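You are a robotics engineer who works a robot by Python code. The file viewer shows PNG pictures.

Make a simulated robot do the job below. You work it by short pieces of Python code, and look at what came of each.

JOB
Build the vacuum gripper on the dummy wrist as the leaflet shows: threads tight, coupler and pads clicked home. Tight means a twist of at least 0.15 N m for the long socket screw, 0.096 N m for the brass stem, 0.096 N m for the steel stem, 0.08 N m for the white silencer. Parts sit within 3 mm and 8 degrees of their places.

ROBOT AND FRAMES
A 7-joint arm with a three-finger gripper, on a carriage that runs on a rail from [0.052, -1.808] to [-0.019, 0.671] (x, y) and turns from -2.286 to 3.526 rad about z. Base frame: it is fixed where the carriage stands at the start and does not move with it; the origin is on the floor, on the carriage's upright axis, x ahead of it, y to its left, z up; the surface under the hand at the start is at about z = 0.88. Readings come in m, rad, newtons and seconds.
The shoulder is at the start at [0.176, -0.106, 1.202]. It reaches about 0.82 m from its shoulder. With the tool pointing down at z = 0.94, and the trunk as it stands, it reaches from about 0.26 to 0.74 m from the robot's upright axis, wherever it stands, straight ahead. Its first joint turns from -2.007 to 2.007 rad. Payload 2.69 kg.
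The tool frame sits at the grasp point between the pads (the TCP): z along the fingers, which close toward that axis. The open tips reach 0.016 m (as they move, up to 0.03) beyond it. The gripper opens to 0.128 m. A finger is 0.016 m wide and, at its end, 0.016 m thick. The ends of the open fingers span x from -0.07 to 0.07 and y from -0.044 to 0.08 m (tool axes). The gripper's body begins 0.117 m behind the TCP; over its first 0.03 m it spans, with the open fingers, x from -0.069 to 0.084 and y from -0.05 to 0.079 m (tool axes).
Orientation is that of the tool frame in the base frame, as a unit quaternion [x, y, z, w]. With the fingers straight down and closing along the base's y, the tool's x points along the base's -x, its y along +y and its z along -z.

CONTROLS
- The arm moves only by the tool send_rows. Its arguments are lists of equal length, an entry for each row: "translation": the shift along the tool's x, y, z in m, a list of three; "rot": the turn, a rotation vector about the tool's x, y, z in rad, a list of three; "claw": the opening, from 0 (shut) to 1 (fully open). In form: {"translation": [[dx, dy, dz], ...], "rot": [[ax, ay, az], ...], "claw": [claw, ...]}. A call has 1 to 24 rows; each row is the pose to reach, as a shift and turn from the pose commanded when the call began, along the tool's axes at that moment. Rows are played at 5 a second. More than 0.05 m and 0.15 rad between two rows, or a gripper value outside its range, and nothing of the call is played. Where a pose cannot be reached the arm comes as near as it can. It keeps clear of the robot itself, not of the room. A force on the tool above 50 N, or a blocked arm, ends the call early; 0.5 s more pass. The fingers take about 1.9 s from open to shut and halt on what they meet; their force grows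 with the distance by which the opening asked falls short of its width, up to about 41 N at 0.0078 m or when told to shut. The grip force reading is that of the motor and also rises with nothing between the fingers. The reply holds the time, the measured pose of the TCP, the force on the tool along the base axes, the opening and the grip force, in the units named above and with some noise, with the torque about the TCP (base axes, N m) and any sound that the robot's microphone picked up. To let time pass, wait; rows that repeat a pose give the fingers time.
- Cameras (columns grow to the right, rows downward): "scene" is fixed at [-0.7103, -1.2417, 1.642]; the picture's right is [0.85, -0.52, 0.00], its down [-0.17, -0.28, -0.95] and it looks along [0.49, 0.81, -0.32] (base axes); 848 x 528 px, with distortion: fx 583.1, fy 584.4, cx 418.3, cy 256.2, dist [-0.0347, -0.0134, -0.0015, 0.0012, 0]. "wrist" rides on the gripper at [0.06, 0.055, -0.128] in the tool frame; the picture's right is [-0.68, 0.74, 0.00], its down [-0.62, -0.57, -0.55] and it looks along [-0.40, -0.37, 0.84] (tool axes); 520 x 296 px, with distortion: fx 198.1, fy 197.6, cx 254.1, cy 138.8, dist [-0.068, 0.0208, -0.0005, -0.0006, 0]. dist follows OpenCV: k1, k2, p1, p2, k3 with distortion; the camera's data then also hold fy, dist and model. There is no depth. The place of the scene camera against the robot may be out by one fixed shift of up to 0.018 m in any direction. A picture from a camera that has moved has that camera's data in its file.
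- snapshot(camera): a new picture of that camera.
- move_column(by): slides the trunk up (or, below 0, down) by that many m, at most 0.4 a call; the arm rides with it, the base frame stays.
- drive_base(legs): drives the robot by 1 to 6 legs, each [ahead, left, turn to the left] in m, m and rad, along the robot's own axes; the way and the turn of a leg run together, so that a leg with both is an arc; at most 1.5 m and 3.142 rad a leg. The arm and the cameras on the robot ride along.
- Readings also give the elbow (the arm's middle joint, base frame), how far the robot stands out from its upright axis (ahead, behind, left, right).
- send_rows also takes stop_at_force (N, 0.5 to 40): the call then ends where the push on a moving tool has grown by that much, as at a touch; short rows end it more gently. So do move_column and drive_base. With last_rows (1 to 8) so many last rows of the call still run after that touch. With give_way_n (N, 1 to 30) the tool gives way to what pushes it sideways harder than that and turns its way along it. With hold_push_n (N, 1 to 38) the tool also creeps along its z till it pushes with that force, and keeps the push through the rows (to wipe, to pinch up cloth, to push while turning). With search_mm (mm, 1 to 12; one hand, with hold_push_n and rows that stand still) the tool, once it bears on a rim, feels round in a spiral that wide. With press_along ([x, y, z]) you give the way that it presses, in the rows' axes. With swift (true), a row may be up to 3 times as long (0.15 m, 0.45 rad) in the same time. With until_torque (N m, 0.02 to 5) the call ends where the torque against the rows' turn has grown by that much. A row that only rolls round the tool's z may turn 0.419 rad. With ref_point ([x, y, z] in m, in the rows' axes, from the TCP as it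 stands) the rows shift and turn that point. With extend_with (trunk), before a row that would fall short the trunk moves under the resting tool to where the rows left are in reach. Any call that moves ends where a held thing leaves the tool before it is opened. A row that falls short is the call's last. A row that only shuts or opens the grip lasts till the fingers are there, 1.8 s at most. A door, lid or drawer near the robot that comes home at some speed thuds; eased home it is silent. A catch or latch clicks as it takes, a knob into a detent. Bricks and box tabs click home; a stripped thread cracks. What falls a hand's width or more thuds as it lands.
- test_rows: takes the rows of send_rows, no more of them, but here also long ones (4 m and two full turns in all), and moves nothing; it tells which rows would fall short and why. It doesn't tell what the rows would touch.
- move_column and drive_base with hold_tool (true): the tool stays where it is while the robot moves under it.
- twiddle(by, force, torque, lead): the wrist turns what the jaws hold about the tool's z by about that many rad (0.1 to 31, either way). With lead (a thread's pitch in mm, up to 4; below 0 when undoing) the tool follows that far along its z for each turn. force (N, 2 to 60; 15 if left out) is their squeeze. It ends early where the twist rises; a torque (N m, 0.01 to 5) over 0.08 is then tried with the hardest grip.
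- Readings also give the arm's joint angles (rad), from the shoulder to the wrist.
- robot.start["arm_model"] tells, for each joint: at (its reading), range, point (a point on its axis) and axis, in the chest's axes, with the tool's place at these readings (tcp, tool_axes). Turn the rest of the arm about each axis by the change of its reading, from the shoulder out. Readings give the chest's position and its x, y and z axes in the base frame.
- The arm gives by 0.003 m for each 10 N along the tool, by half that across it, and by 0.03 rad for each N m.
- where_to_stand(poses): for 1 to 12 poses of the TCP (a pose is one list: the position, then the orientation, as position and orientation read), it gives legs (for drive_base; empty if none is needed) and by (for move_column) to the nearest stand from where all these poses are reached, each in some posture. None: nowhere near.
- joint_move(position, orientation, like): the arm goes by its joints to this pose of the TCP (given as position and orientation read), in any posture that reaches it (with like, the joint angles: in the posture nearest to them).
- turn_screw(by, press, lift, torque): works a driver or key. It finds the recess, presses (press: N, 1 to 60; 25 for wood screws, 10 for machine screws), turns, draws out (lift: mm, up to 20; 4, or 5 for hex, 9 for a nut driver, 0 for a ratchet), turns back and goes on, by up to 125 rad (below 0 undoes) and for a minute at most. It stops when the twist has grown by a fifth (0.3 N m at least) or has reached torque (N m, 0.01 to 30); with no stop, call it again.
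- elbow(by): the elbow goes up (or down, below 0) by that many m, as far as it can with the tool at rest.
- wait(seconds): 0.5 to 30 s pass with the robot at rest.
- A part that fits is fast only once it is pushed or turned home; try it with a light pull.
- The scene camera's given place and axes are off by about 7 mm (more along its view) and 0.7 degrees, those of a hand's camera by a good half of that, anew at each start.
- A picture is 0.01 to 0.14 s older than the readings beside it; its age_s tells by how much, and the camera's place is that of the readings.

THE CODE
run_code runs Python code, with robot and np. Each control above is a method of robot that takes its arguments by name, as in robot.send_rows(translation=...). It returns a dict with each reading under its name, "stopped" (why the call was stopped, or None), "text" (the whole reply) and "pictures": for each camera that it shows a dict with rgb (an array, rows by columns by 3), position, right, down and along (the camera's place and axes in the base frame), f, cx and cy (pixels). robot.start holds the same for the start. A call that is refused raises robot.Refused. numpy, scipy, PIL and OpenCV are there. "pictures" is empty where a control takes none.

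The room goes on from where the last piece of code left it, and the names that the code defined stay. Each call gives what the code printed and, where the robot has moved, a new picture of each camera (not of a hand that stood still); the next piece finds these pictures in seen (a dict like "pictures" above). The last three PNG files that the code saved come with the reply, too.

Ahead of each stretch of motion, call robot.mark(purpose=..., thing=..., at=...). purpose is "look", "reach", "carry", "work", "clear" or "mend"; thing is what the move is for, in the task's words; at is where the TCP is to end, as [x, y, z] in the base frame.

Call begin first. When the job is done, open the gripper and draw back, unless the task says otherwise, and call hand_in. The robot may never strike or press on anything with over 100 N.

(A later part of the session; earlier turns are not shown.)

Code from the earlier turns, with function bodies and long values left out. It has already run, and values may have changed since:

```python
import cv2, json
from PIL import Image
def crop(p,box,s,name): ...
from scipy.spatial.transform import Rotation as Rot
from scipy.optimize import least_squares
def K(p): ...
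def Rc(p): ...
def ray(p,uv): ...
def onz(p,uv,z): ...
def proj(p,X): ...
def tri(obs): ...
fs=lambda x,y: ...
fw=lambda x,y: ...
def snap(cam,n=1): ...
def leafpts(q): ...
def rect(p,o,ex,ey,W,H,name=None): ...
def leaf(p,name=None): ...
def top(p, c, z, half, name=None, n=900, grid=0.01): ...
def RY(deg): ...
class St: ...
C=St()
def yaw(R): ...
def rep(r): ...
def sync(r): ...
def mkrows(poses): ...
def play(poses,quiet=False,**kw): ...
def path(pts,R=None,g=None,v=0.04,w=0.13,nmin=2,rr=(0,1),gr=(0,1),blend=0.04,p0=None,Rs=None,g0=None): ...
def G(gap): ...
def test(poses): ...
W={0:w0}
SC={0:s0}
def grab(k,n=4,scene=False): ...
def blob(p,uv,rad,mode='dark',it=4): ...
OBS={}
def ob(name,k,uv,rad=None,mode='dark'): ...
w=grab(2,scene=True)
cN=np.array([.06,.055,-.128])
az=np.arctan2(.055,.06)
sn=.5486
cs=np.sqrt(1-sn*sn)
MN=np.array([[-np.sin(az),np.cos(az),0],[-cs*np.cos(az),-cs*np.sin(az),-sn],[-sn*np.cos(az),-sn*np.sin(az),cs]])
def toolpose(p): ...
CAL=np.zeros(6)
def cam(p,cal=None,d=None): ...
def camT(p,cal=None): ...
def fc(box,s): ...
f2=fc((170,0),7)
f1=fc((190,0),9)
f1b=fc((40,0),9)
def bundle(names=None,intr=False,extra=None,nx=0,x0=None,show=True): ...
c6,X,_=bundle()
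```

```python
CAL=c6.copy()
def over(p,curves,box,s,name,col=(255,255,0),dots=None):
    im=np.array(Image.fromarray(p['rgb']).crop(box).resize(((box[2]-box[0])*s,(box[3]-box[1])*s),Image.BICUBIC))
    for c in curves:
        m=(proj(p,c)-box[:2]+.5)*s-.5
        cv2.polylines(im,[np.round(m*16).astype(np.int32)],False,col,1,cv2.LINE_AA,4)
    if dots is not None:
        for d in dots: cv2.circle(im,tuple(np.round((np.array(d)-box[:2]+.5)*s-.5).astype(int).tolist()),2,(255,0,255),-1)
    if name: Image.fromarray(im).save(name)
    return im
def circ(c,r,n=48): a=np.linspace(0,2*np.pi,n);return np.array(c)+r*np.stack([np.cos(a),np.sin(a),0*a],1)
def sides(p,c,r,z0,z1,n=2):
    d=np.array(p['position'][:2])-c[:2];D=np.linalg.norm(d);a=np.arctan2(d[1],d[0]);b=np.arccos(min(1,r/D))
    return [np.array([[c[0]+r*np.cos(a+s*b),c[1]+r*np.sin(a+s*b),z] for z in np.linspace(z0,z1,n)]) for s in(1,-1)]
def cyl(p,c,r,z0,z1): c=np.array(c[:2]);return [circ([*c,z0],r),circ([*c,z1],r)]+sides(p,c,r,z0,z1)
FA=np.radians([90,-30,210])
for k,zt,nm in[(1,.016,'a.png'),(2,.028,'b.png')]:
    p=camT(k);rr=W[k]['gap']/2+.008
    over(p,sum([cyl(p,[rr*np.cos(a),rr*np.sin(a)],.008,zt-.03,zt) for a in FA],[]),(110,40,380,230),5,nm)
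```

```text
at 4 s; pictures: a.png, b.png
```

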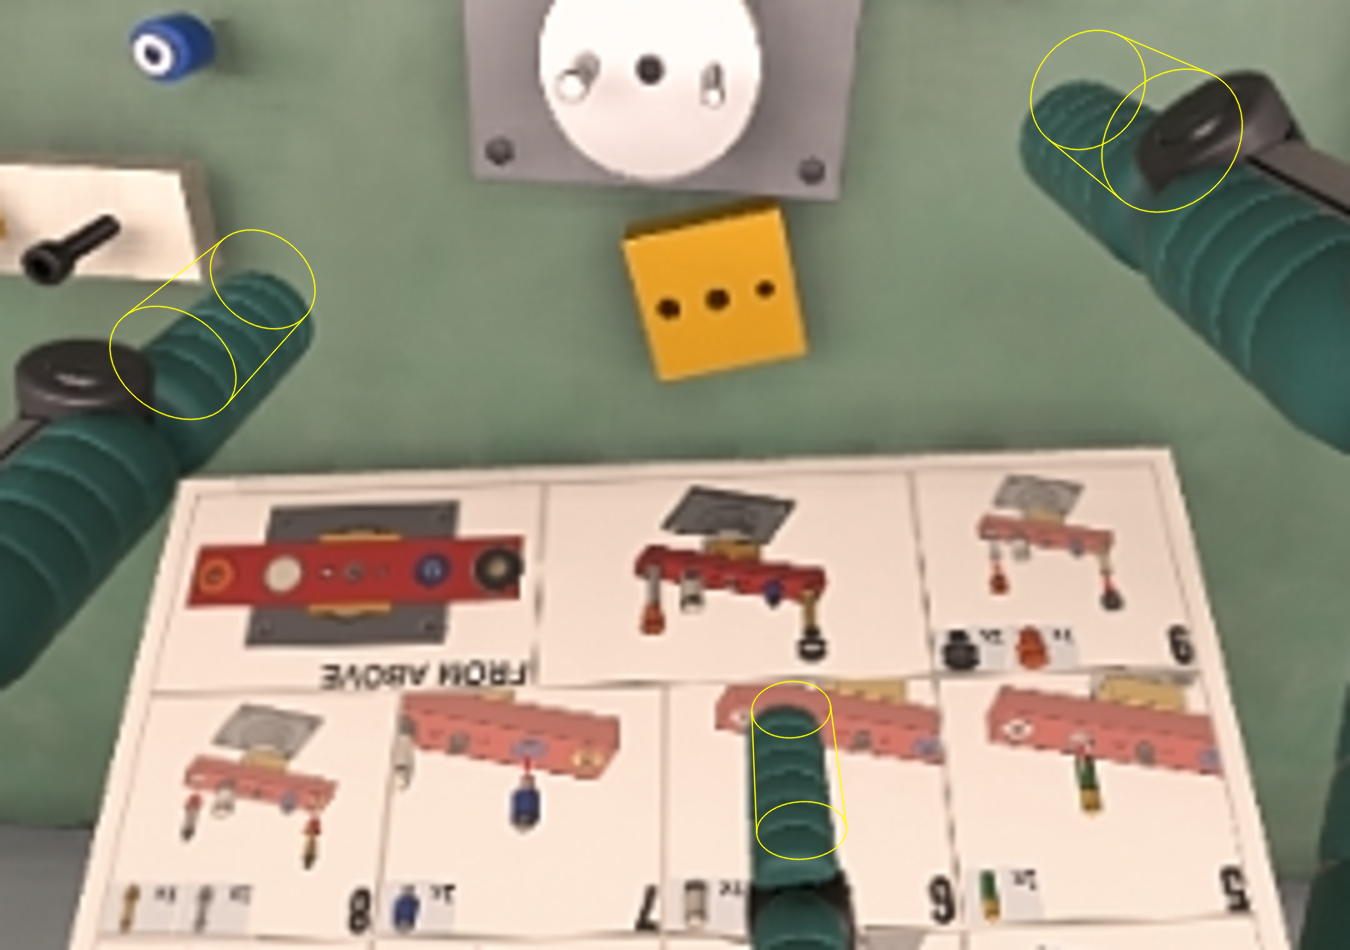

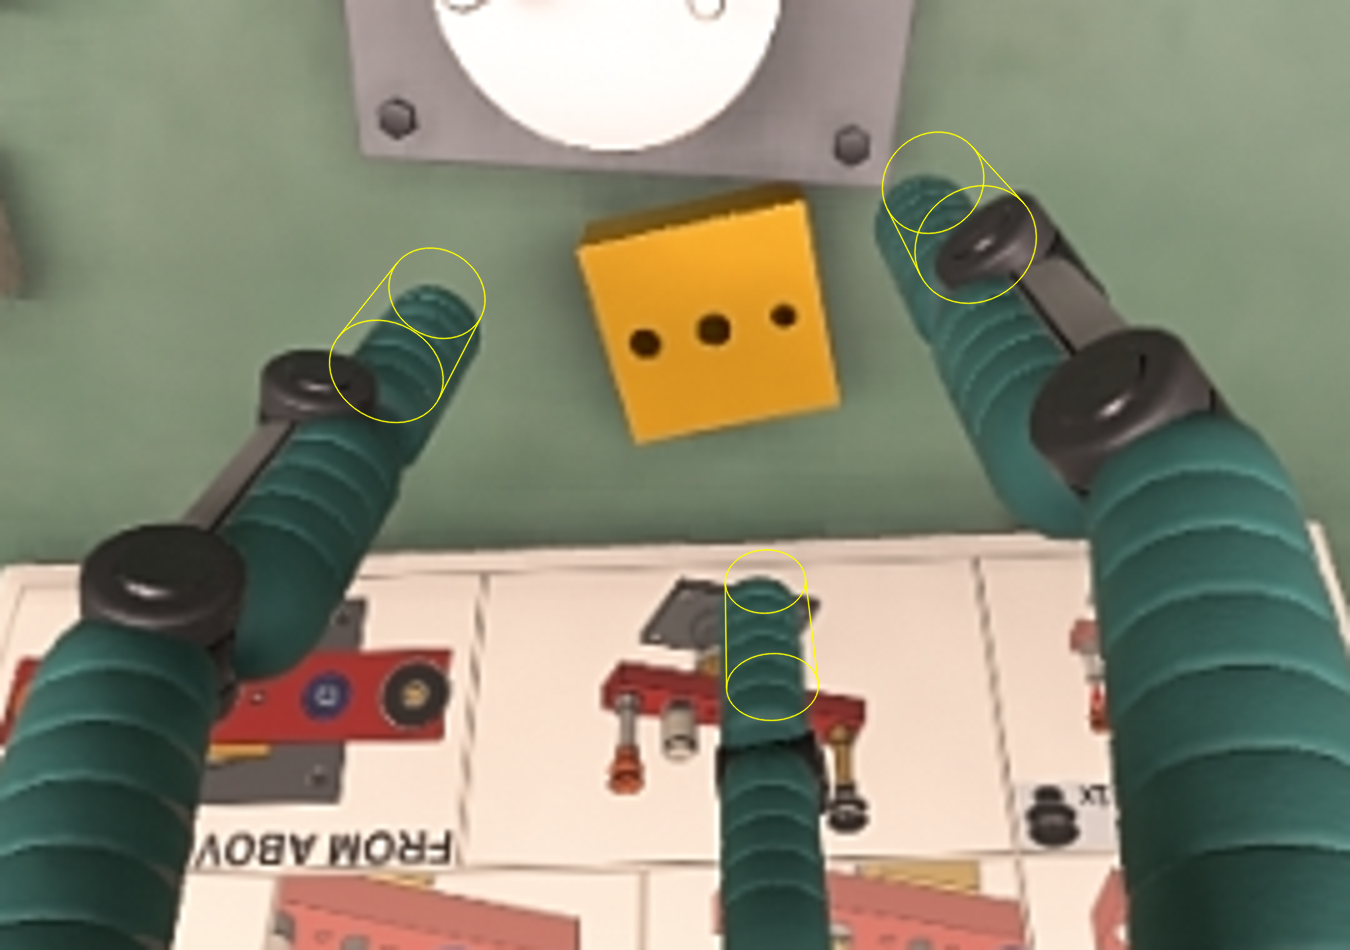

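```python
from scipy.ndimage import map_coordinates, gaussian_filter1d
def edges(p,uv,nrm,rng=2.5,thr=6):
    im=p['rgb'].astype(float);ts=np.arange(-rng-1,rng+1.01,.1);out=[];st=[]
    tg=np.stack([-nrm[:,1],nrm[:,0]],1)
    prof=0
    for o in(-.6,0,.6):
        P=uv[:,None,:]+ts[None,:,None]*nrm[:,None,:]+o*tg[:,None,:]
        prof=prof+np.stack([map_coordinates(im[...,c],[P[...,1],P[...,0]],order=1,mode='nearest') for c in range(3)],-1)/3
    g=np.linalg.norm(gaussian_filter1d(prof,5,axis=1,order=1),axis=-1)*10
    g[:,:10]=0;g[:,-10:]=0
    i=g.argmax(1);s=g.max(1);ok=(s>thr)&(i>10)&(i<len(ts)-11)&(uv[:,0]>2)&(uv[:,1]>2)&(uv[:,0]<im.shape[1]-3)&(uv[:,1]<im.shape[0]-3)
    return uv+ts[i][:,None]*nrm,ok
def norms(m):
    t=np.gradient(m,axis=0);t/=np.linalg.norm(t,axis=1)[:,None]+1e-12;return np.stack([-t[:,1],t[:,0]],1)
def efit(model,x0,rngs=(4,2.5,1.5,1.5),prior=None,thr=6,show=True):
    # model(x) -> list of (cam, curve3d)
    x=np.array(x0,float)
    for rg in rngs:
        E=[]
        for p,c in model(x):
            m=proj(p,c);n=norms(m);e,ok=edges(p,m,n,rg,thr);E.append((e,n,ok))
        def res(x):
            o=[((proj(p,c)-e)*n).sum(1)[ok]/.3 for (p,c),(e,n,ok) in zip(model(x),E)]
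            if prior is not None:o.append((x-np.array(x0))/np.array(prior))
            return np.concatenate(o)
        f=least_squares(res,x,loss='cauchy',f_scale=1.5 if rg<2 else 3,x_scale='jac',diff_step=None);x=f.x
    sd=np.sqrt(np.abs(np.diag(np.linalg.pinv(f.jac.T@f.jac))))
    if show:print('fit',x,'sd',sd,'med px',round(np.median(np.abs(f.fun))*.3,2),'n',len(f.fun))
    efit.E=E;efit.res=res
    return x
def eshow(model,x,p,box,s,name):
    M=model(x);sel=[i for i,(q,c) in enumerate(M) if q['rgb'] is p['rgb']]
    return over(M[sel[0]][0],[M[i][1] for i in sel],box,s,name,dots=np.concatenate([efit.E[i][0][efit.E[i][2]] for i in sel]))
def arc(p,c,r,near=True,half=80,n=12):
    d=np.array(p['position'][:2])-c[:2];a=np.arctan2(d[1],d[0])+(0 if near else np.pi)+np.radians(np.linspace(-half,half,n))
    return np.array(c)+r*np.stack([np.cos(a),np.sin(a),0*a],1)
def fing(p,gap,zt,dr,rho):
    o=[];rr=gap/2+.008+dr
    for i,a in enumerate(FA):
        c=np.array([rr*np.cos(a),rr*np.sin(a)])
        o.append(arc(p,np.r_[c,zt-.001],rho,half=70))
        ln={0:(.010,.028),1:(.028,.022),2:(.028,.028)}[i]
        for j in(0,1): o.append(sides(p,c,rho,zt-.003,zt-(min(ln) if SIDE[i]==j else max(ln)),10)[j])
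    return [(p,c) for c in o]
SIDE={0:0,1:1,2:0}
def fm(x): return fing(camT(1,x[:6]),.128,.016,x[7],x[8])+fing(camT(0,x[:6]),.128,.016,x[7],x[8])+fing(camT(2,x[:6]),.0798,x[6],x[7],x[8])
xf=efit(fm,[0,0,0,-.006,-.003,-.005,.028,0,.008],prior=[.003]*3+[.003]*3+[.002,.001,.001],rngs=(5,3,2,1.5))
eshow(fm,xf,W[1],(110,40,380,230),5,'a.png');eshow(fm,xf,W[2],(110,40,380,230),5,'b.png');
```

```text
fit [-0.0019  0.0018  0.0001 -0.0029 -0.0031 -0.0044  0.0278 -0.0001  0.0078] sd [0.0002 0.0003 0.0004 0.0015 0.0019 0.0007 0.0002 0.0001 0.    ] med px 0.11 n 294
at 4 s; pictures: a.png, b.png
```

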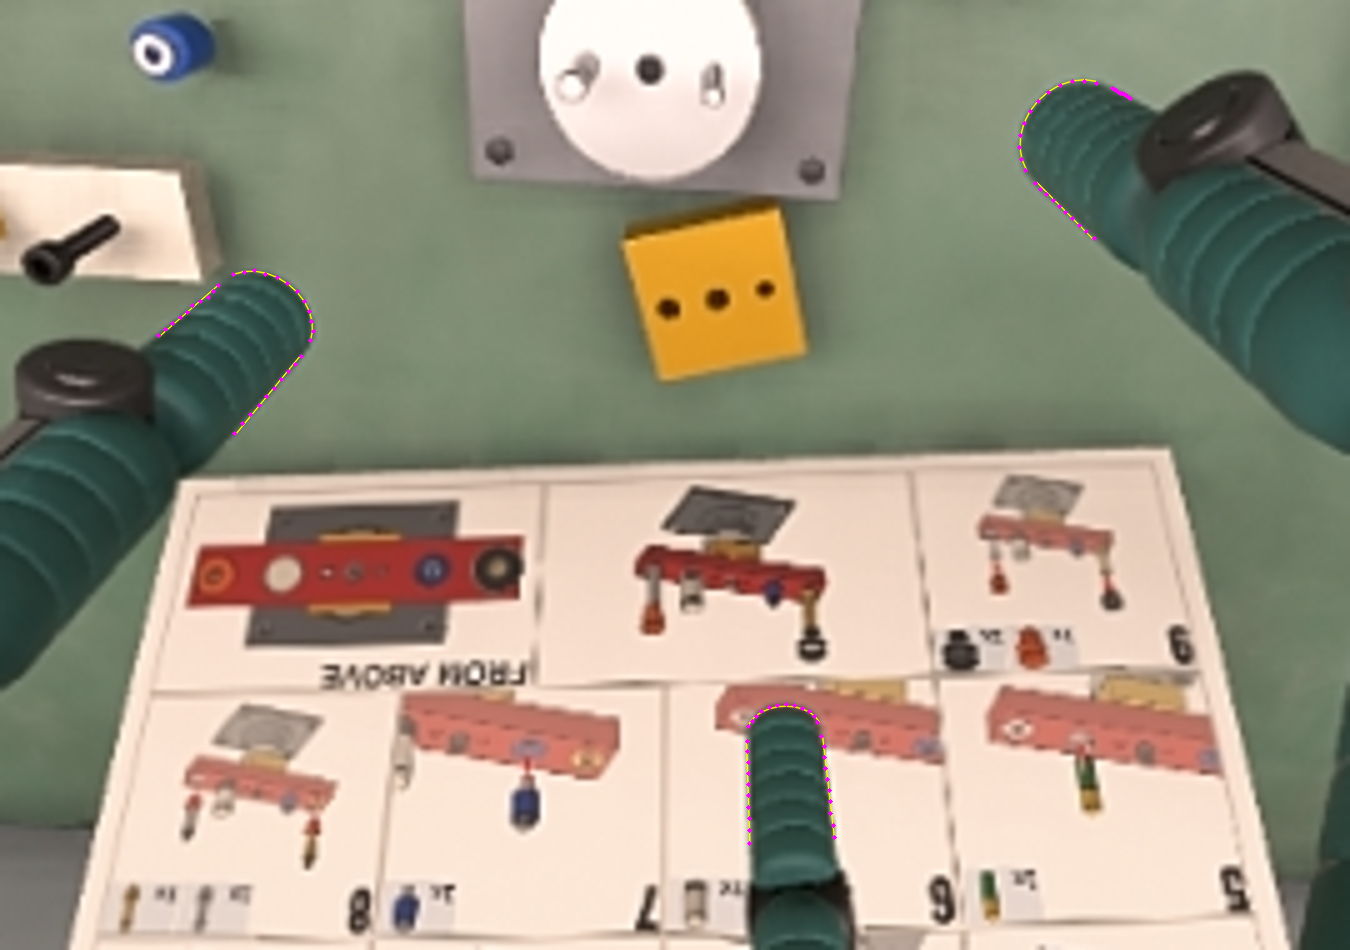

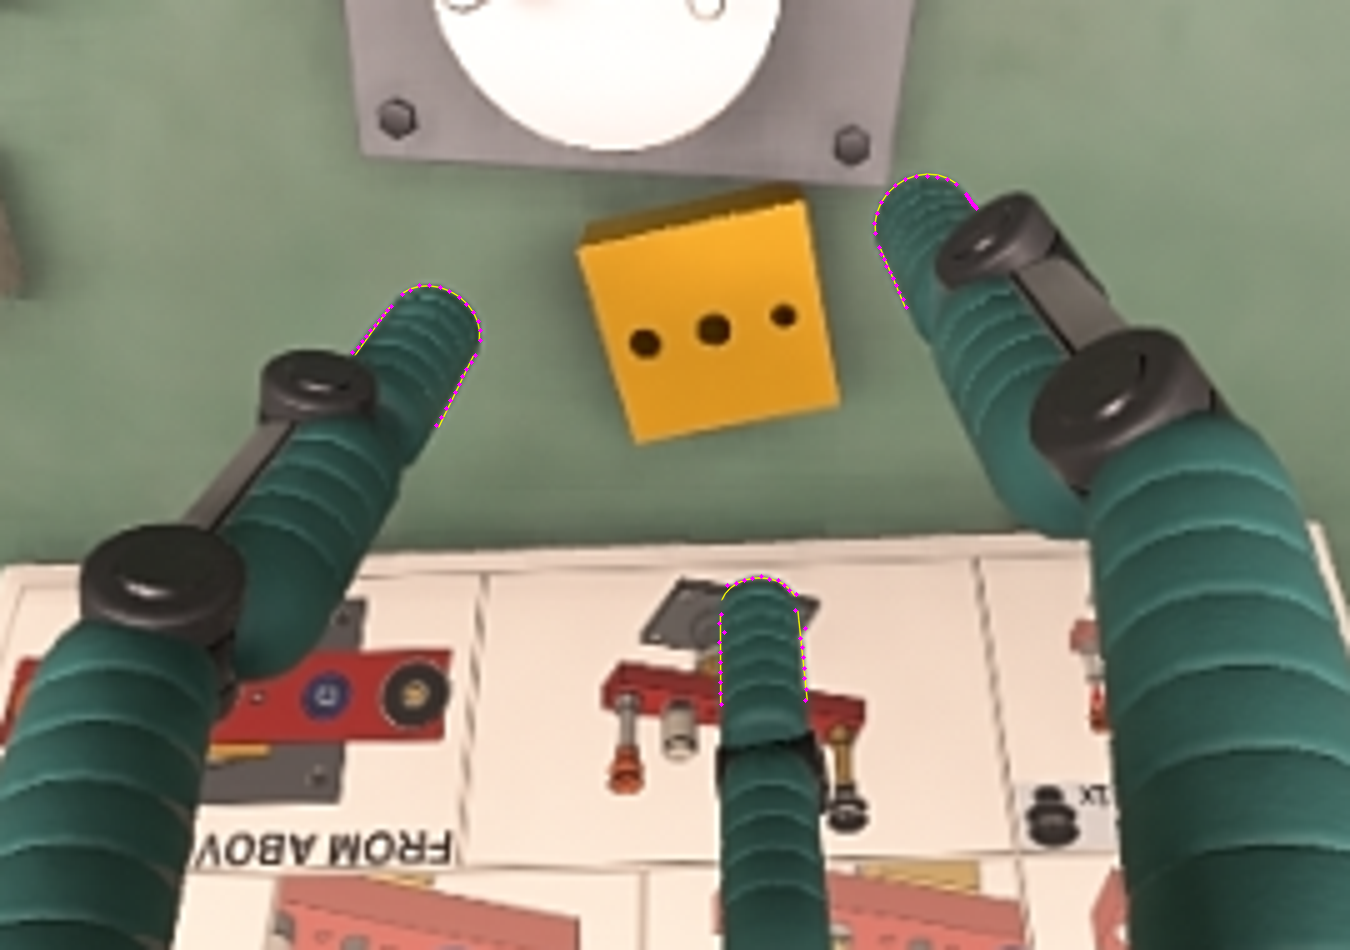

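```python
fres=efit.res
def ex(c,x,X): return fres(np.r_[c[:6],x])[:-9]*.7
c6b,X,xx=bundle(extra=ex,nx=3,x0=xf[6:])
def bundle2(names=None,sp=.001,sr=.002,show=True,ks=None,fixcal=False):
    O={n:{k:v for k,v in OBS[n].items() if ks is None or k in ks} for n in (names or OBS)}
    names=[n for n in O if len(O[n])>1]
    X0=np.array([tri([(cam(k),v) for k,v in O[n].items()])[0] for n in names])
    ks=sorted({k for n in names for k in O[n]});m=9+6*len(ks)
    idx={k:[i for i,n in enumerate(names) if k in O[n]] for k in ks};uv={k:np.array([O[names[i]][k] for i in idx[k]]) for k in ks}
    def res(x):
        X=x[m:].reshape(-1,3);D=x[9:m].reshape(-1,6);o=[x[:6]/np.array([.003]*3+[.006]*3),(D/np.array([sp]*3+[sr]*3)).ravel()]
        key=x[:9].tobytes()
        if res.k!=key: res.k=key;res.v=fres(x[:9])[:-9]*.7
        o.append(res.v)
        for j,k in enumerate(ks):o.append((proj(cam(k,x[:6],D[j]),X[idx[k]])-uv[k]).ravel()/.2)
        return np.concatenate(o)
    res.k=None
    f=least_squares(res,np.r_[xf,np.zeros(m-9),X0.ravel()],x_scale='jac',loss='soft_l1',f_scale=2)
    sd=np.sqrt(np.diag(np.linalg.inv(f.jac.T@f.jac)));X=dict(zip(names,f.x[m:].reshape(-1,3)));D=dict(zip(ks,f.x[9:m].reshape(-1,6)))
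    print('cal',f.x[:9],'\nsd',sd[:9])
    for k in ks:print(k,D[k])
    if show:
        for i,n in enumerate(names): print(n,X[n],sd[m+3*i:m+3*i+3],{k:np.round(proj(cam(k,f.x[:6],D[k]),X[n])[0]-v,1).tolist() for k,v in O[n].items()})
    return f.x[:6],X,D
cb,X,D=bundle2()
```

```text
cal [-0.0022  0.0018  0.0002 -0.0039 -0.0019 -0.0047  0.0278 -0.0002  0.0077] 
sd [0.0002 0.0002 0.0004 0.0009 0.0009 0.0004 0.0002 0.0002 0.    ] rms 0.5740785970374835
fc [ 0.5476 -0.0929  0.9431] [0.0003 0.0002 0.001 ] {0: [-0.0, 0.4], 1: [0.2, -0.0], 2: [0.0, -0.1]}
bNR [ 0.5107 -0.147   0.8902] [0.0005 0.0004 0.0012] {0: [0.0, 0.2], 1: [0.1, -0.1]}
bFR [ 0.5879 -0.1448  0.8909] [0.0005 0.0004 0.0011] {0: [-0.0, 0.2], 1: [0.3, -0.1], 2: [-0.1, -0.0]}
a1 [ 0.624  -0.0503  0.9033] [0.0008 0.0003 0.0015] {0: [0.0, 0.1], 1: [0.1, -0.2], 2: [-0.0, 0.1]}
a2 [ 0.6296 -0.0669  0.9028] [0.0008 0.0003 0.0014] {0: [-0.0, 0.0], 1: [-0.0, -0.3], 2: [0.0, 0.2]}
a3 [ 0.6351 -0.0838  0.9022] [0.0008 0.0003 0.0014] {0: [-0.0, 0.0], 1: [0.1, -0.3], 2: [-0.0, 0.2]}
r1 [ 0.6282 -0.4752  0.8952] [0.0007 0.0012 0.0011] {0: [0.0, 0.0], 1: [0.0, -0.0]}
r2 [ 0.6265 -0.4271  0.8956] [0.0007 0.001  0.0011] {0: [-0.0, -0.0], 1: [-0.0, 0.0]}
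bFL [ 0.5848 -0.0383  0.8918] [0.0024 0.0015 0.0104] {1: [-0.1, -0.1], 2: [0.0, 0.1]}
h1 [0.5237 0.1813 0.8998] [0.0003 0.0014 0.0013] {2: [0.0, 0.1], 1: [-0.0, -0.1]}
h2 [0.5408 0.1877 0.899 ] [0.0003 0.0015 0.0014] {2: [0.0, 0.1], 1: [-0.0, -0.1]}
dR [ 0.5488 -0.1116  0.9688] [0.0004 0.0006 0.0027] {2: [0.0, -0.0], 1: [-0.1, 0.1]}
dL [ 0.5478 -0.0752  0.9699] [0.0006 0.0002 0.0041] {2: [0.0, -0.0], 1: [-0.0, 0.0]}
blue [ 0.5601 -0.2482  0.9124] [0.0004 0.0012 0.0016] {1: [0.1, -0.2], 2: [-0.0, 0.1]}
cart [ 0.4897 -0.1045  0.9213] [0.0004 0.0003 0.0011] {1: [0.2, -0.1], 0: [0.0, 0.3]}
sil [ 0.5294 -0.3349  0.9222] [0.0004 0.0007 0.001 ] {1: [0.0, -0.0], 0: [0.0, 0.0]}
ac1 [ 0.6163 -0.1025  0.8908] [0.0045 0.0013 0.0128] {1: [-0.0, -0.0], 2: [0.0, 0.0]}
ac2 [ 0.5941 -0.0489  0.9063] [0.0044 0.0017 0.0156] {1: [0.0, 0.0], 2: [-0.0, -0.0]}
ac3 [ 0.6477 -0.0321  0.9024] [0.0009 0.0004 0.0016] {1: [-0.1, -0.1], 2: [0.1, 0.1], 0: [-0.0, -0.1]}
ac4 [ 0.6711 -0.0853  0.8899] [0.0048 0.0004 0.0087] {1: [0.1, 0.0], 2: [-0.1, -0.0]}
pFR [ 0.5978 -0.1553  0.8868] [0.0014 0.0015 0.005 ] {1: [0.1, -0.5], 2: [-0.1, 0.3]}
pFL [ 0.5941 -0.0274  0.8881] [0.0026 0.0018 0.0097] {1: [-0.0, -0.1], 2: [0.0, 0.1]}
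rk1 [ 0.6021 -0.2552  0.8955] [0.0005 0.0007 0.001 ] {1: [0.6, -0.3], 2: [-0.3, 0.5], 0: [-0.2, -0.3]}
rk2 [ 0.6423 -0.2541  0.8942] [0.0006 0.0006 0.001 ] {1: [0.7, -0.1], 2: [-0.2, 0.1], 0: [-0.2, -0.0]}
rk3 [ 0.6495 -0.5036  0.8944] [0.0008 0.0013 0.0012] {0: [-0.0, -0.1], 1: [-0.0, 0.0]}
rk4 [ 0.6098 -0.5039  0.8947] [0.0007 0.0012 0.0011] {0: [0.0, 0.1], 1: [0.0, -0.1]}
lBR [ 0.7381 -0.2864  0.8841] [0.001  0.0008 0.0012] {0: [-0.2, -0.2], 1: [0.5, -0.0], 2: [-0.2, 0.2]}
lBL [0.6861 0.1302 0.8816] [0.002  0.0025 0.0033] {1: [0.1, -0.3], 2: [-0.1, 0.2]}
cal [-0.0021  0.0022  0.0002 -0.0019 -0.0004 -0.0036  0.0278 -0.0001  0.0078] 
sd [0.0003 0.0003 0.0004 0.0017 0.0019 0.0008 0.0002 0.0002 0.    ]
0 [ 0.     -0.0004 -0.0003 -0.0002  0.0001 -0.0006]
1 [-0.0001  0.0002 -0.0003  0.001   0.0007  0.0005]
2 [ 0.      0.0002  0.0006 -0.0014 -0.0005 -0.0003]
fc [ 0.548  -0.0931  0.9408] [0.0008 0.0007 0.0018] {0: [0.0, 0.1], 1: [0.0, -0.0], 2: [0.0, -0.0]}
bNR [ 0.5111 -0.1476  0.8878] [0.0008 0.0008 0.002 ] {0: [0.0, 0.0], 1: [0.0, -0.0]}
bFR [ 0.5887 -0.1456  0.8888] [0.001  0.0008 0.002 ] {0: [0.0, 0.2], 1: [0.1, 0.0], 2: [0.0, -0.1]}
a1 [ 0.626  -0.0499  0.8993] [0.0014 0.0009 0.0024] {0: [-0.0, -0.0], 1: [0.0, -0.0], 2: [-0.0, 0.0]}
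a2 [ 0.6315 -0.0668  0.8992] [0.0014 0.0008 0.0023] {0: [-0.0, -0.0], 1: [-0.1, -0.1], 2: [0.1, 0.1]}
a3 [ 0.6369 -0.0839  0.8989] [0.0014 0.0008 0.0022] {0: [0.0, 0.0], 1: [-0.0, -0.0], 2: [0.0, 0.0]}
r1 [ 0.6293 -0.4773  0.8935] [0.0014 0.0019 0.0021] {0: [0.0, 0.0], 1: [0.0, -0.0]}
r2 [ 0.6277 -0.429   0.8939] [0.0013 0.0017 0.002 ] {0: [-0.0, -0.0], 1: [-0.0, 0.0]}
bFL [ 0.5862 -0.0375  0.8867] [0.0025 0.0016 0.0096] {1: [-0.0, -0.0], 2: [0.0, 0.0]}
h1 [0.5238 0.1818 0.8989] [0.0009 0.0029 0.0032] {2: [-0.0, -0.0], 1: [0.0, 0.0]}
h2 [0.541  0.1882 0.8981] [0.001  0.003  0.0033] {2: [-0.0, -0.0], 1: [0.0, 0.0]}
dR [ 0.5488 -0.1115  0.9692] [0.0009 0.0009 0.0031] {2: [0.1, -0.1], 1: [-0.1, 0.1]}
dL [ 0.548  -0.075   0.9687] [0.001  0.0007 0.0041] {2: [-0.0, 0.0], 1: [0.0, -0.0]}
blue [ 0.5598 -0.2464  0.9157] [0.0009 0.0014 0.0023] {1: [0.0, -0.1], 2: [-0.0, 0.0]}
cart [ 0.49   -0.1049  0.919 ] [0.0008 0.0007 0.0018] {1: [-0.0, 0.0], 0: [-0.0, -0.0]}
sil [ 0.5299 -0.3362  0.9206] [0.0009 0.0012 0.0017] {1: [-0.0, 0.0], 0: [-0.0, -0.1]}
ac1 [ 0.6139 -0.1018  0.8985] [0.0036 0.0012 0.0097] {1: [0.0, 0.1], 2: [-0.0, -0.1]}
ac2 [ 0.5965 -0.0481  0.899 ] [0.0044 0.0018 0.015 ] {1: [0.0, 0.1], 2: [-0.0, -0.1]}
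ac3 [ 0.6503 -0.0313  0.8979] [0.0016 0.001  0.0026] {1: [-0.1, 0.2], 2: [0.0, -0.1], 0: [-0.0, -0.1]}
ac4 [ 0.6667 -0.0851  0.8987] [0.004  0.0009 0.0069] {1: [0.1, 0.0], 2: [-0.1, -0.0]}
pFR [ 0.5971 -0.1543  0.891 ] [0.0015 0.0014 0.0043] {1: [0.1, -0.3], 2: [-0.0, 0.2]}
pFL [ 0.5954 -0.0268  0.8844] [0.0026 0.0018 0.0091] {1: [-0.0, -0.0], 2: [0.0, 0.0]}
rk1 [ 0.6026 -0.2564  0.895 ] [0.0011 0.001  0.0018] {1: [0.1, -0.3], 2: [-0.1, 0.3], 0: [-0.1, -0.2]}
rk2 [ 0.6431 -0.2554  0.8937] [0.0012 0.001  0.0018] {1: [0.1, 0.0], 2: [-0.0, -0.1], 0: [0.0, 0.2]}
rk3 [ 0.6508 -0.5058  0.8928] [0.0015 0.0021 0.0022] {0: [-0.0, -0.1], 1: [-0.0, 0.0]}
rk4 [ 0.6109 -0.5061  0.8931] [0.0013 0.002  0.0021] {0: [0.0, 0.1], 1: [0.0, -0.0]}
lBR [ 0.7392 -0.2876  0.884 ] [0.0017 0.0012 0.002 ] {0: [0.0, 0.0], 1: [-0.0, 0.1], 2: [-0.0, -0.1]}
lBL [0.6862 0.13   0.8819] [0.0026 0.0031 0.0042] {1: [0.1, -0.1], 2: [-0.0, 0.1]}
at 4 s; pictures: none, as the robot has not moved
```

```python
CAL=(cb+c6b)/2
def rz(a): return np.array([[np.cos(a),-np.sin(a),0],[np.sin(a),np.cos(a),0],[0,0,1]])
def seg(a,b,n=14,m=.08): return np.array(a)+np.linspace(m,1-m,n)[:,None]*(np.array(b)-np.array(a))
def adm(p,c,th,a,b,sp=.018,rs=(.0031,.0042,.004),R=None):
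    R=rz(th) if R is None else R;cs=[np.array(v) for v in[(-a,-b,0),(-a,b,0),(a,b,0),(a,-b,0)]]
    o=[seg(cs[i],cs[(i+1)%4]) for i in range(4)]+[circ([0,s*sp,0],r,16) for s,r in zip((1,0,-1),rs)]
    return [(p,np.array(c)+q@R.T) for q in o]
def m(x): return sum([adm(cam(k),x[:3],x[3],x[4],x[5],x[6],x[7:10]) for k in(0,1,2)],[])
xa=efit(m,[.631,-.0668,.90,.31,.028,.028,.018,.0031,.0042,.004],rngs=(2,1.5,1.5));print(np.degrees(xa[3]))
eshow(m,xa,W[2],(210,65,295,135),10,'a.png')
def m(x): return sum([[(cam(k),circ(x[:3],x[3],50)),(cam(k),circ(x[:3],x[4],16))] for k in(0,1,2)],[])
xfl=efit(m,[.548,-.093,.941,.0315,.004],rngs=(2,1.5,1.5))
eshow(m,xfl,W[2],(180,0,290,80),10,'b.png')
for n in['dR','dL']: print(n,onz(cam(2),OBS[n][2],.97),onz(cam(1),OBS[n][1],.97))
B={n:onz(cam(1),OBS[n][1],.889) for n in['bNR','bFR','bNL','bFL']};print(B,np.mean(list(B.values()),0))
for a,b in[('bNR','bNL'),('bFR','bFL')]:d=B[b]-B[a];print(np.degrees(np.arctan2(-d[0],d[1])))
```

```text
fit [ 0.6299 -0.067   0.902   0.3046  0.0275  0.0277  0.0177  0.0028  0.0041  0.0038] sd [0.0001 0.0001 0.0002 0.0028 0.0001 0.0001 0.0001 0.0001 0.0001 0.0001] med px 0.19 n 303
17.449610790072196
fit [ 0.5477 -0.093   0.9415  0.0308  0.0038] sd [0.0001 0.     0.0002 0.     0.0001] med px 0.2 n 186
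dR [ 0.5487 -0.1114  0.97  ] [ 0.5485 -0.1115  0.97  ]
dL [ 0.5478 -0.0752  0.97  ] [ 0.5479 -0.0753  0.97  ]
{'bNR': array([ 0.5111, -0.1476,  0.889 ]), 'bFR': array([ 0.5887, -0.146 ,  0.889 ]), 'bNL': array([ 0.508 , -0.0399,  0.889 ]), 'bFL': array([ 0.5858, -0.038 ,  0.889 ])} [ 0.5484 -0.0929  0.889 ]
1.619237063926881
1.5431482228765858
at 4 s; pictures: a.png, b.png
```

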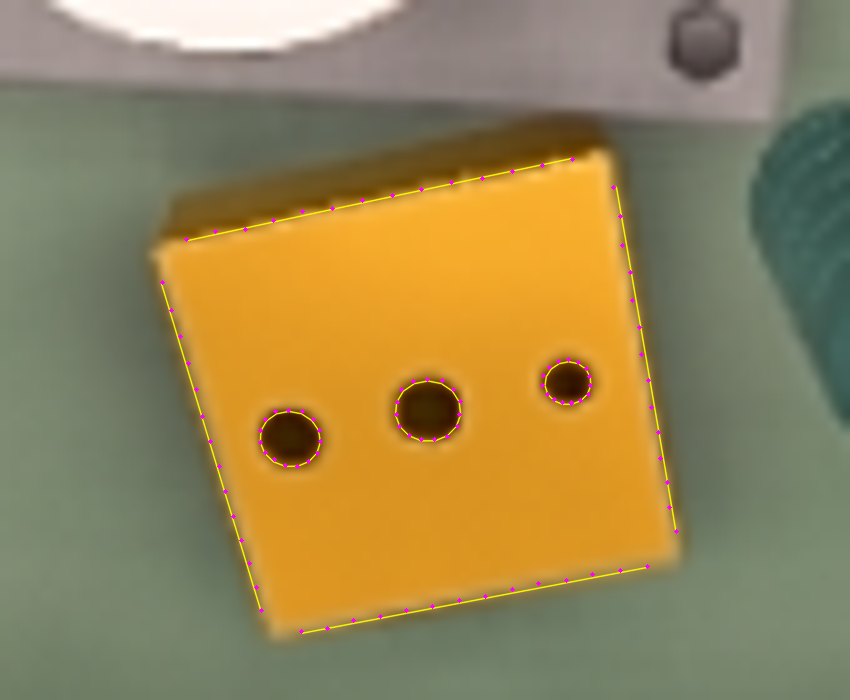

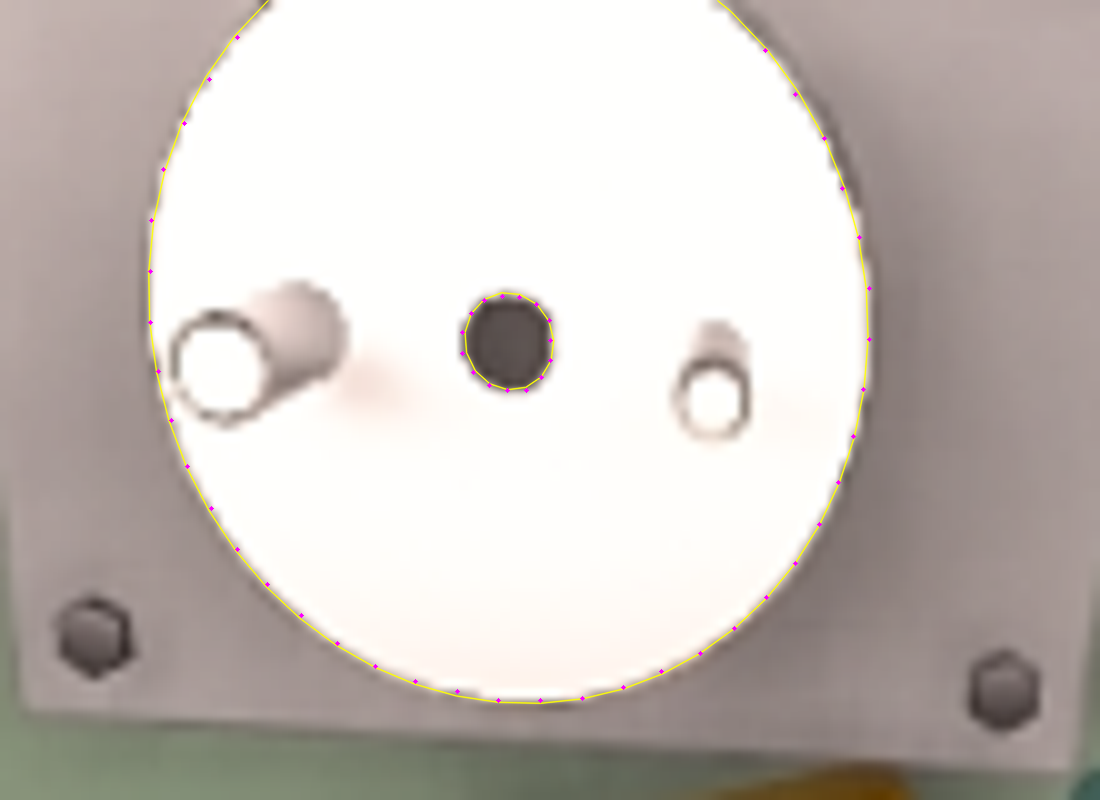

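```python
def U(deg): return np.array([np.cos(np.radians(deg)),np.sin(np.radians(deg)),0])
def ZT(gap): return .030-.067+np.sqrt(.067**2-(gap/2+.008-.031)**2)
Z=np.array([0,0,1.])
def grab(k,n=3,scene=False):
    W[k]=snap('wrist',n); W[k]['gap']=C.last['finger_gap']
    if scene: SC[k]=snap('scene',n)
    t,R=toolpose(W[k]);C.t=t;C.Ra=R
    print('pic',k,'tool',t,'yaw %.2f'%yaw(R),'z',R[:,2],'err',(t-C.p)*1000,'rot',Rot.from_matrix(R@C.R.T).as_rotvec())
    return W[k]
gA=np.array([.6315,-.0668,.914])+.0168*U(17.6)
robot.mark(purpose="reach",thing="yellow adapter block",at=gA.tolist())
r=play(path([gA+Z*.05+[0,-.001,0],gA+Z*.024+[0,-.001,0]],RY(47.6),G(.076),v=.025))
w=grab(3)
def m(x): return adm(cam(3),x[:3],x[3],.028,.028,.018,(.0029,.0042,.0039))
xa=efit(m,[.6315,-.0668,.899,.307],rngs=(3,1.5,1.5));print(np.degrees(xa[3]))
eshow(m,xa,W[3],(160,40,360,200),6,'a.png');
```

```text
t 5.9 pos [0.6461, -0.0616, 0.938] yaw 47.39 z [-0.0021 -0.0053 -1.    ] F [-0.5, -0.5, 0.3] T [-0.02, -0.02, 0.05] gap 0.0761 gf 0.1 J [0.195, -0.126, 0.929, 1.475, -0.23, 0.859, -1.122] STOP: None
    {"joints allow a turn about the tool's z of": [4.363, -1.92]}
pic 3 tool [ 0.6475 -0.0618  0.9374] yaw 47.49 z [-0.0011 -0.0027 -1.    ] err [ 0.0308  0.9421 -0.6086] rot [-0.0027  0.0011 -0.0019]
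fit [ 0.6332 -0.0668  0.899   0.3058] sd [0.0001 0.     0.0002 0.0024] med px 0.1 n 104
17.52353742249911
at 6 s; pictures: scene, wrist, a.png
```

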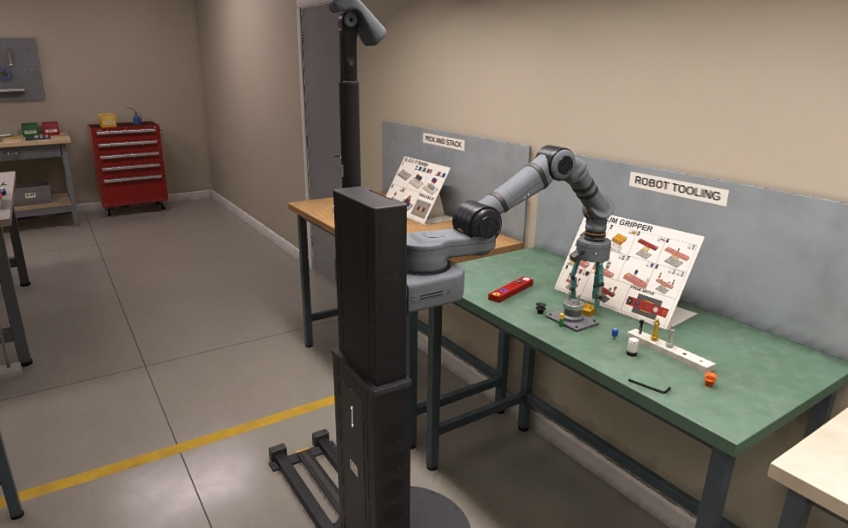

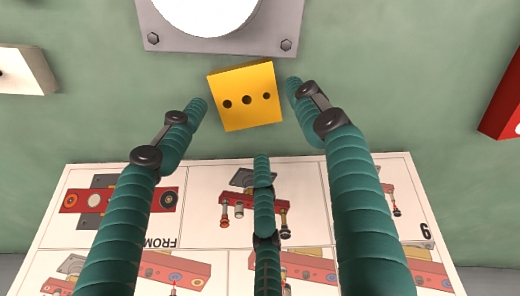

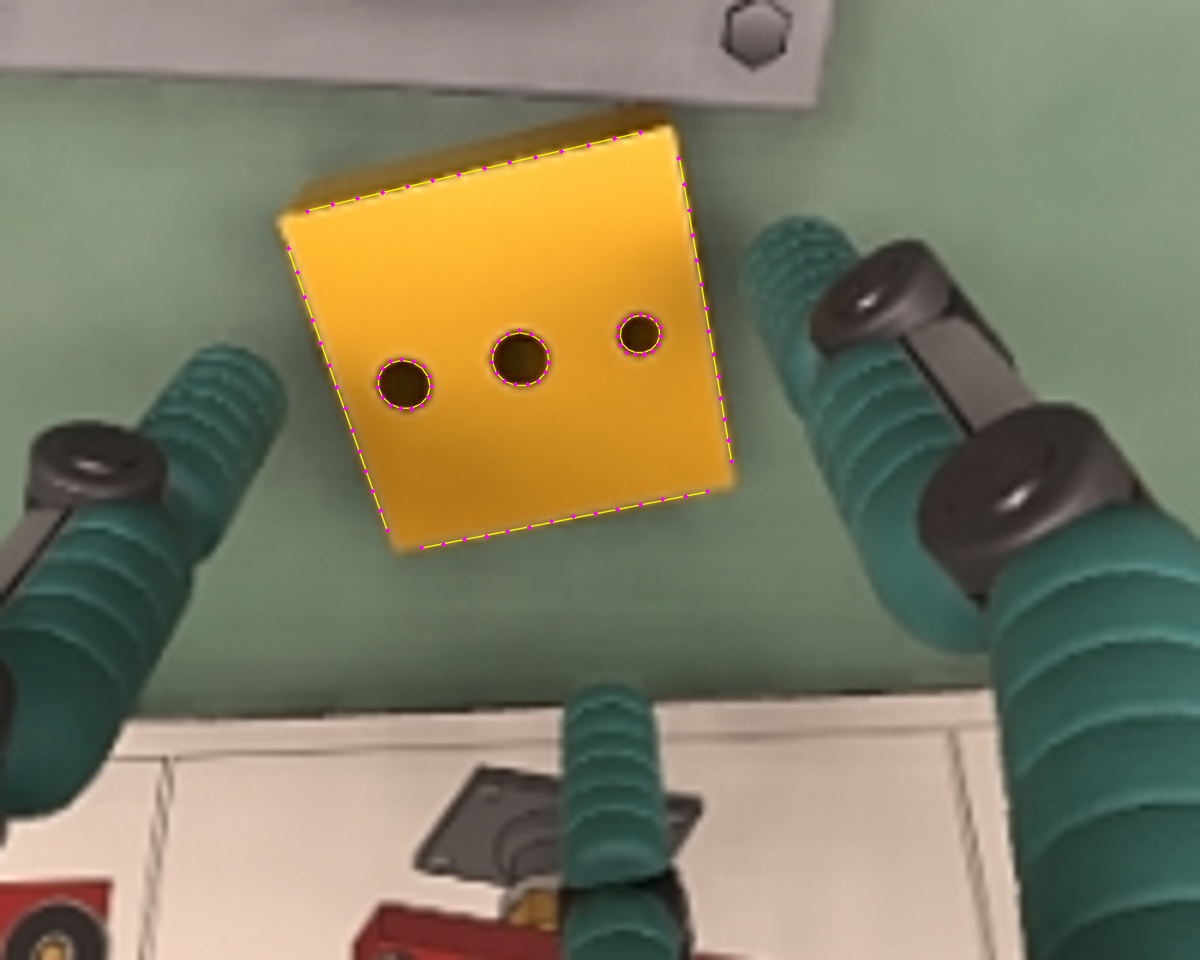

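```python
tg=gA+[.0015,-.001,.001]
r=play(path(tg,v=.012)+[(tg,C.R,G(.061))]*1)
w=grab(4)
def m(x): return adm(cam(4),x[:3],x[3],.028,.028,.018,(.0029,.0042,.0039))
xa=efit(m,[.633,-.0668,.899,.307],rngs=(3,1.5,1.5));print(np.degrees(xa[3]))
eshow(m,xa,W[4],(160,40,360,200),6,'a.png');print(r['text'])
```

```text
t 7.7 pos [0.647, -0.0623, 0.9146] yaw 47.39 z [-0.0039 -0.0061 -1.    ] F [0.2, -0.4, -0.5] T [-0.01, 0.04, -0.04] gap 0.0669 gf 24.0 J [0.194, -0.124, 0.988, 1.459, -0.218, 0.812, -1.107] STOP: None
    {"joints allow a turn about the tool's z of": [4.363, -1.92]}
pic 4 tool [ 0.6485 -0.0616  0.9135] yaw 47.44 z [-0.0032 -0.005  -1.    ] err [-0.525   1.0763 -1.4885] rot [-0.005   0.0031 -0.0028]
fit [ 0.6332 -0.0667  0.8975  0.3039] sd [0.0001 0.     0.0002 0.0023] med px 0.11 n 104
17.409339178863014
time_s: 7.7
position: [0.647, -0.0623, 0.9146]
orientation: [-0.402, 0.916, -0.002, -0.003]
force: [0.2, -0.4, -0.5]
wrist_torque: [-0.01, 0.04, -0.04]
finger_gap: 0.0669
grasp_force: 24.0
joint angles: [0.194, -0.124, 0.988, 1.459, -0.218, 0.812, -1.107]
elbow: [0.472, -0.0504, 1.3517]
joints allow a turn about the tool's z of: [4.363, -1.92]
trunk travel left (down, up): [-0.839, 0.151]
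robot x, y, heading: [-0.0009, 0.0011, 0.003]
stands out: [0.719, 0.219, 0.884, 2.022]
chest position: [-0.0, -0.0007, 1.2222]
chest axes: [[1.0, 0.0, 0.0], [0.0, 1.0, 0.0], [0.0, 0.0, 1.0]]
at 8 s; pictures: scene, wrist, a.png
```

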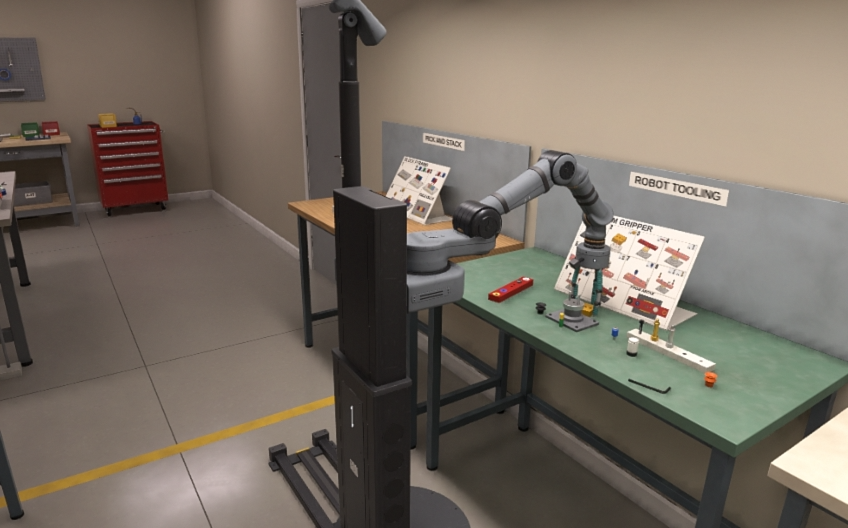

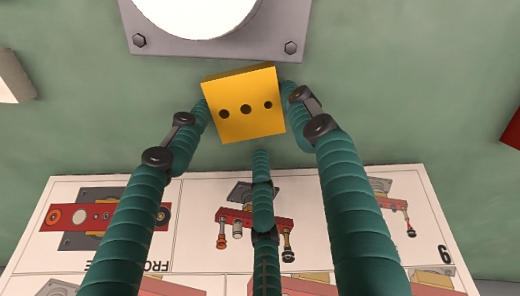

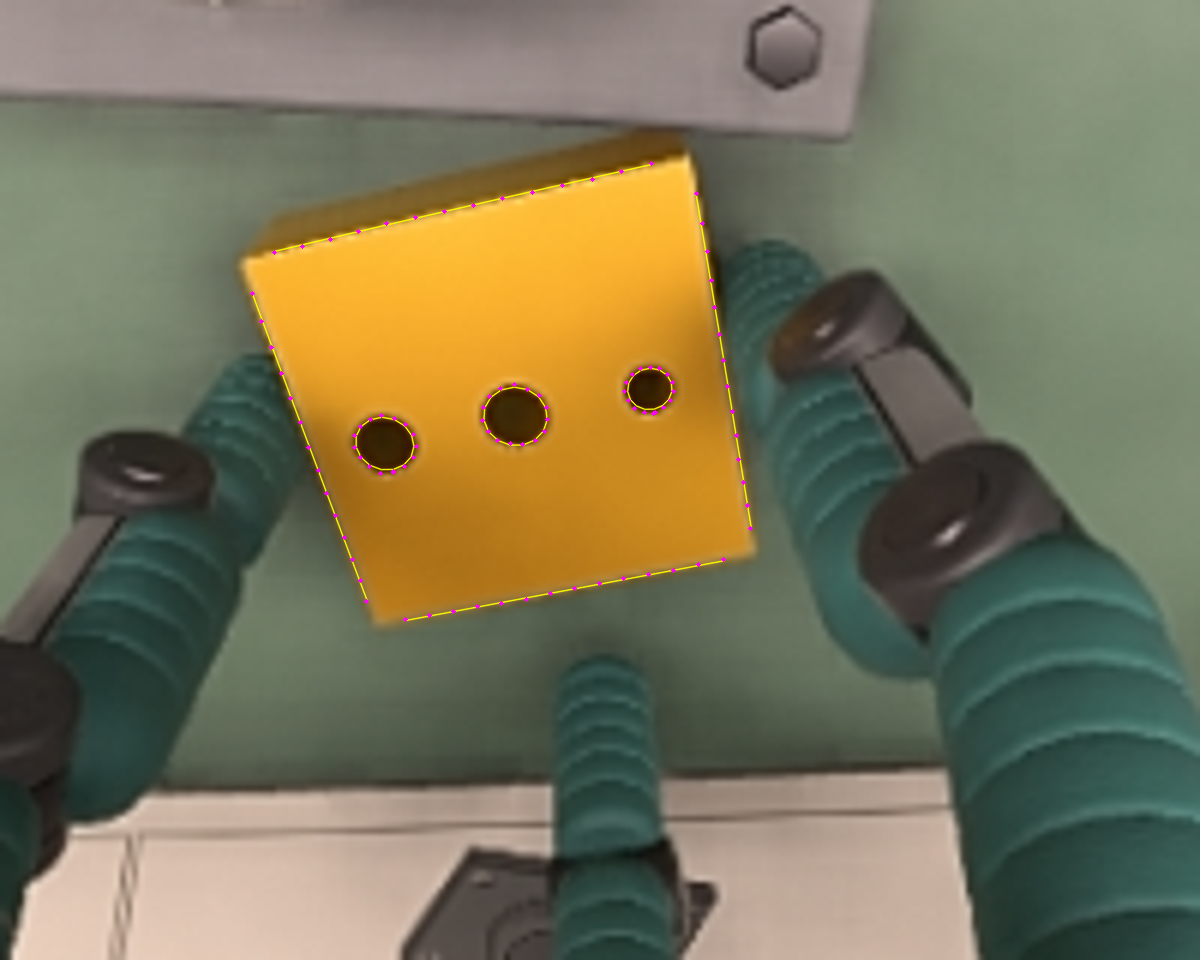

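```python
offA=C.Ra.T@(xa[:3]-C.t);dyA=yaw(C.Ra)-np.degrees(xa[3]);print(offA,dyA)
FC=np.array([.548,-.093,.94]);FY=1.55
Rg=RY(FY+dyA);tg=np.array([FC[0],FC[1],1.004])-Rg@offA
robot.mark(purpose="carry",thing="yellow adapter block",at=(tg-Z*.046).tolist())
r=play(path([[C.p[0],C.p[1],1.035],tg+Z*.012+[.02,0,0],tg+[0,-.001,0]],Rg,G(.058),v=.025,rr=(.3,1),gr=(0,.02),blend=.03))
w=grab(5,scene=True)
def m(x): return adm(cam(5),x[:3],x[3],.028,.028,.018,(.0029,.0042,.0039))
xa=efit(m,[*(C.t+C.Ra@offA),np.radians(FY)],rngs=(3,1.5,1.5));print(np.degrees(xa[3]),C.Ra.T@(xa[:3]-C.t))
eshow(m,xa,W[5],(140,0,360,170),6,'a.png');
```

```text
[0.014  0.0079 0.0161] 30.030582067335075
t 9.6 pos [0.632, -0.0712, 1.0318] yaw 40.24 z [ 0.0031  0.0033 -1.    ] F [-0.4, 0.3, 0.2] T [-0.02, -0.01, -0.02] gap 0.0561 gf 0.1 J [0.206, -0.11, 0.689, 1.51, -0.297, 1.098, -1.096] STOP: stopped in row 7: the held thing left the tool; the commanded pose is now the measured one
    {"joints allow a turn about the tool's z of": [4.363, -1.92], 'stopped in row 7': 'the held thing left the tool; the commanded pose is now the measured one'}
pic 5 tool [ 0.6321 -0.0709  1.032 ] yaw 40.18 z [ 0.0032  0.0004 -1.    ] err [0.1308 0.3426 0.1563] rot [-0.0028 -0.0001 -0.0011]
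fit [ 0.6144 -0.0744  1.0141  0.094 ] sd [0.0004 0.0001 0.0007 0.0065] med px 0.58 n 32
5.387543521755773 [0.0158 0.0088 0.0178]
at 10 s; pictures: scene, wrist, a.png
```

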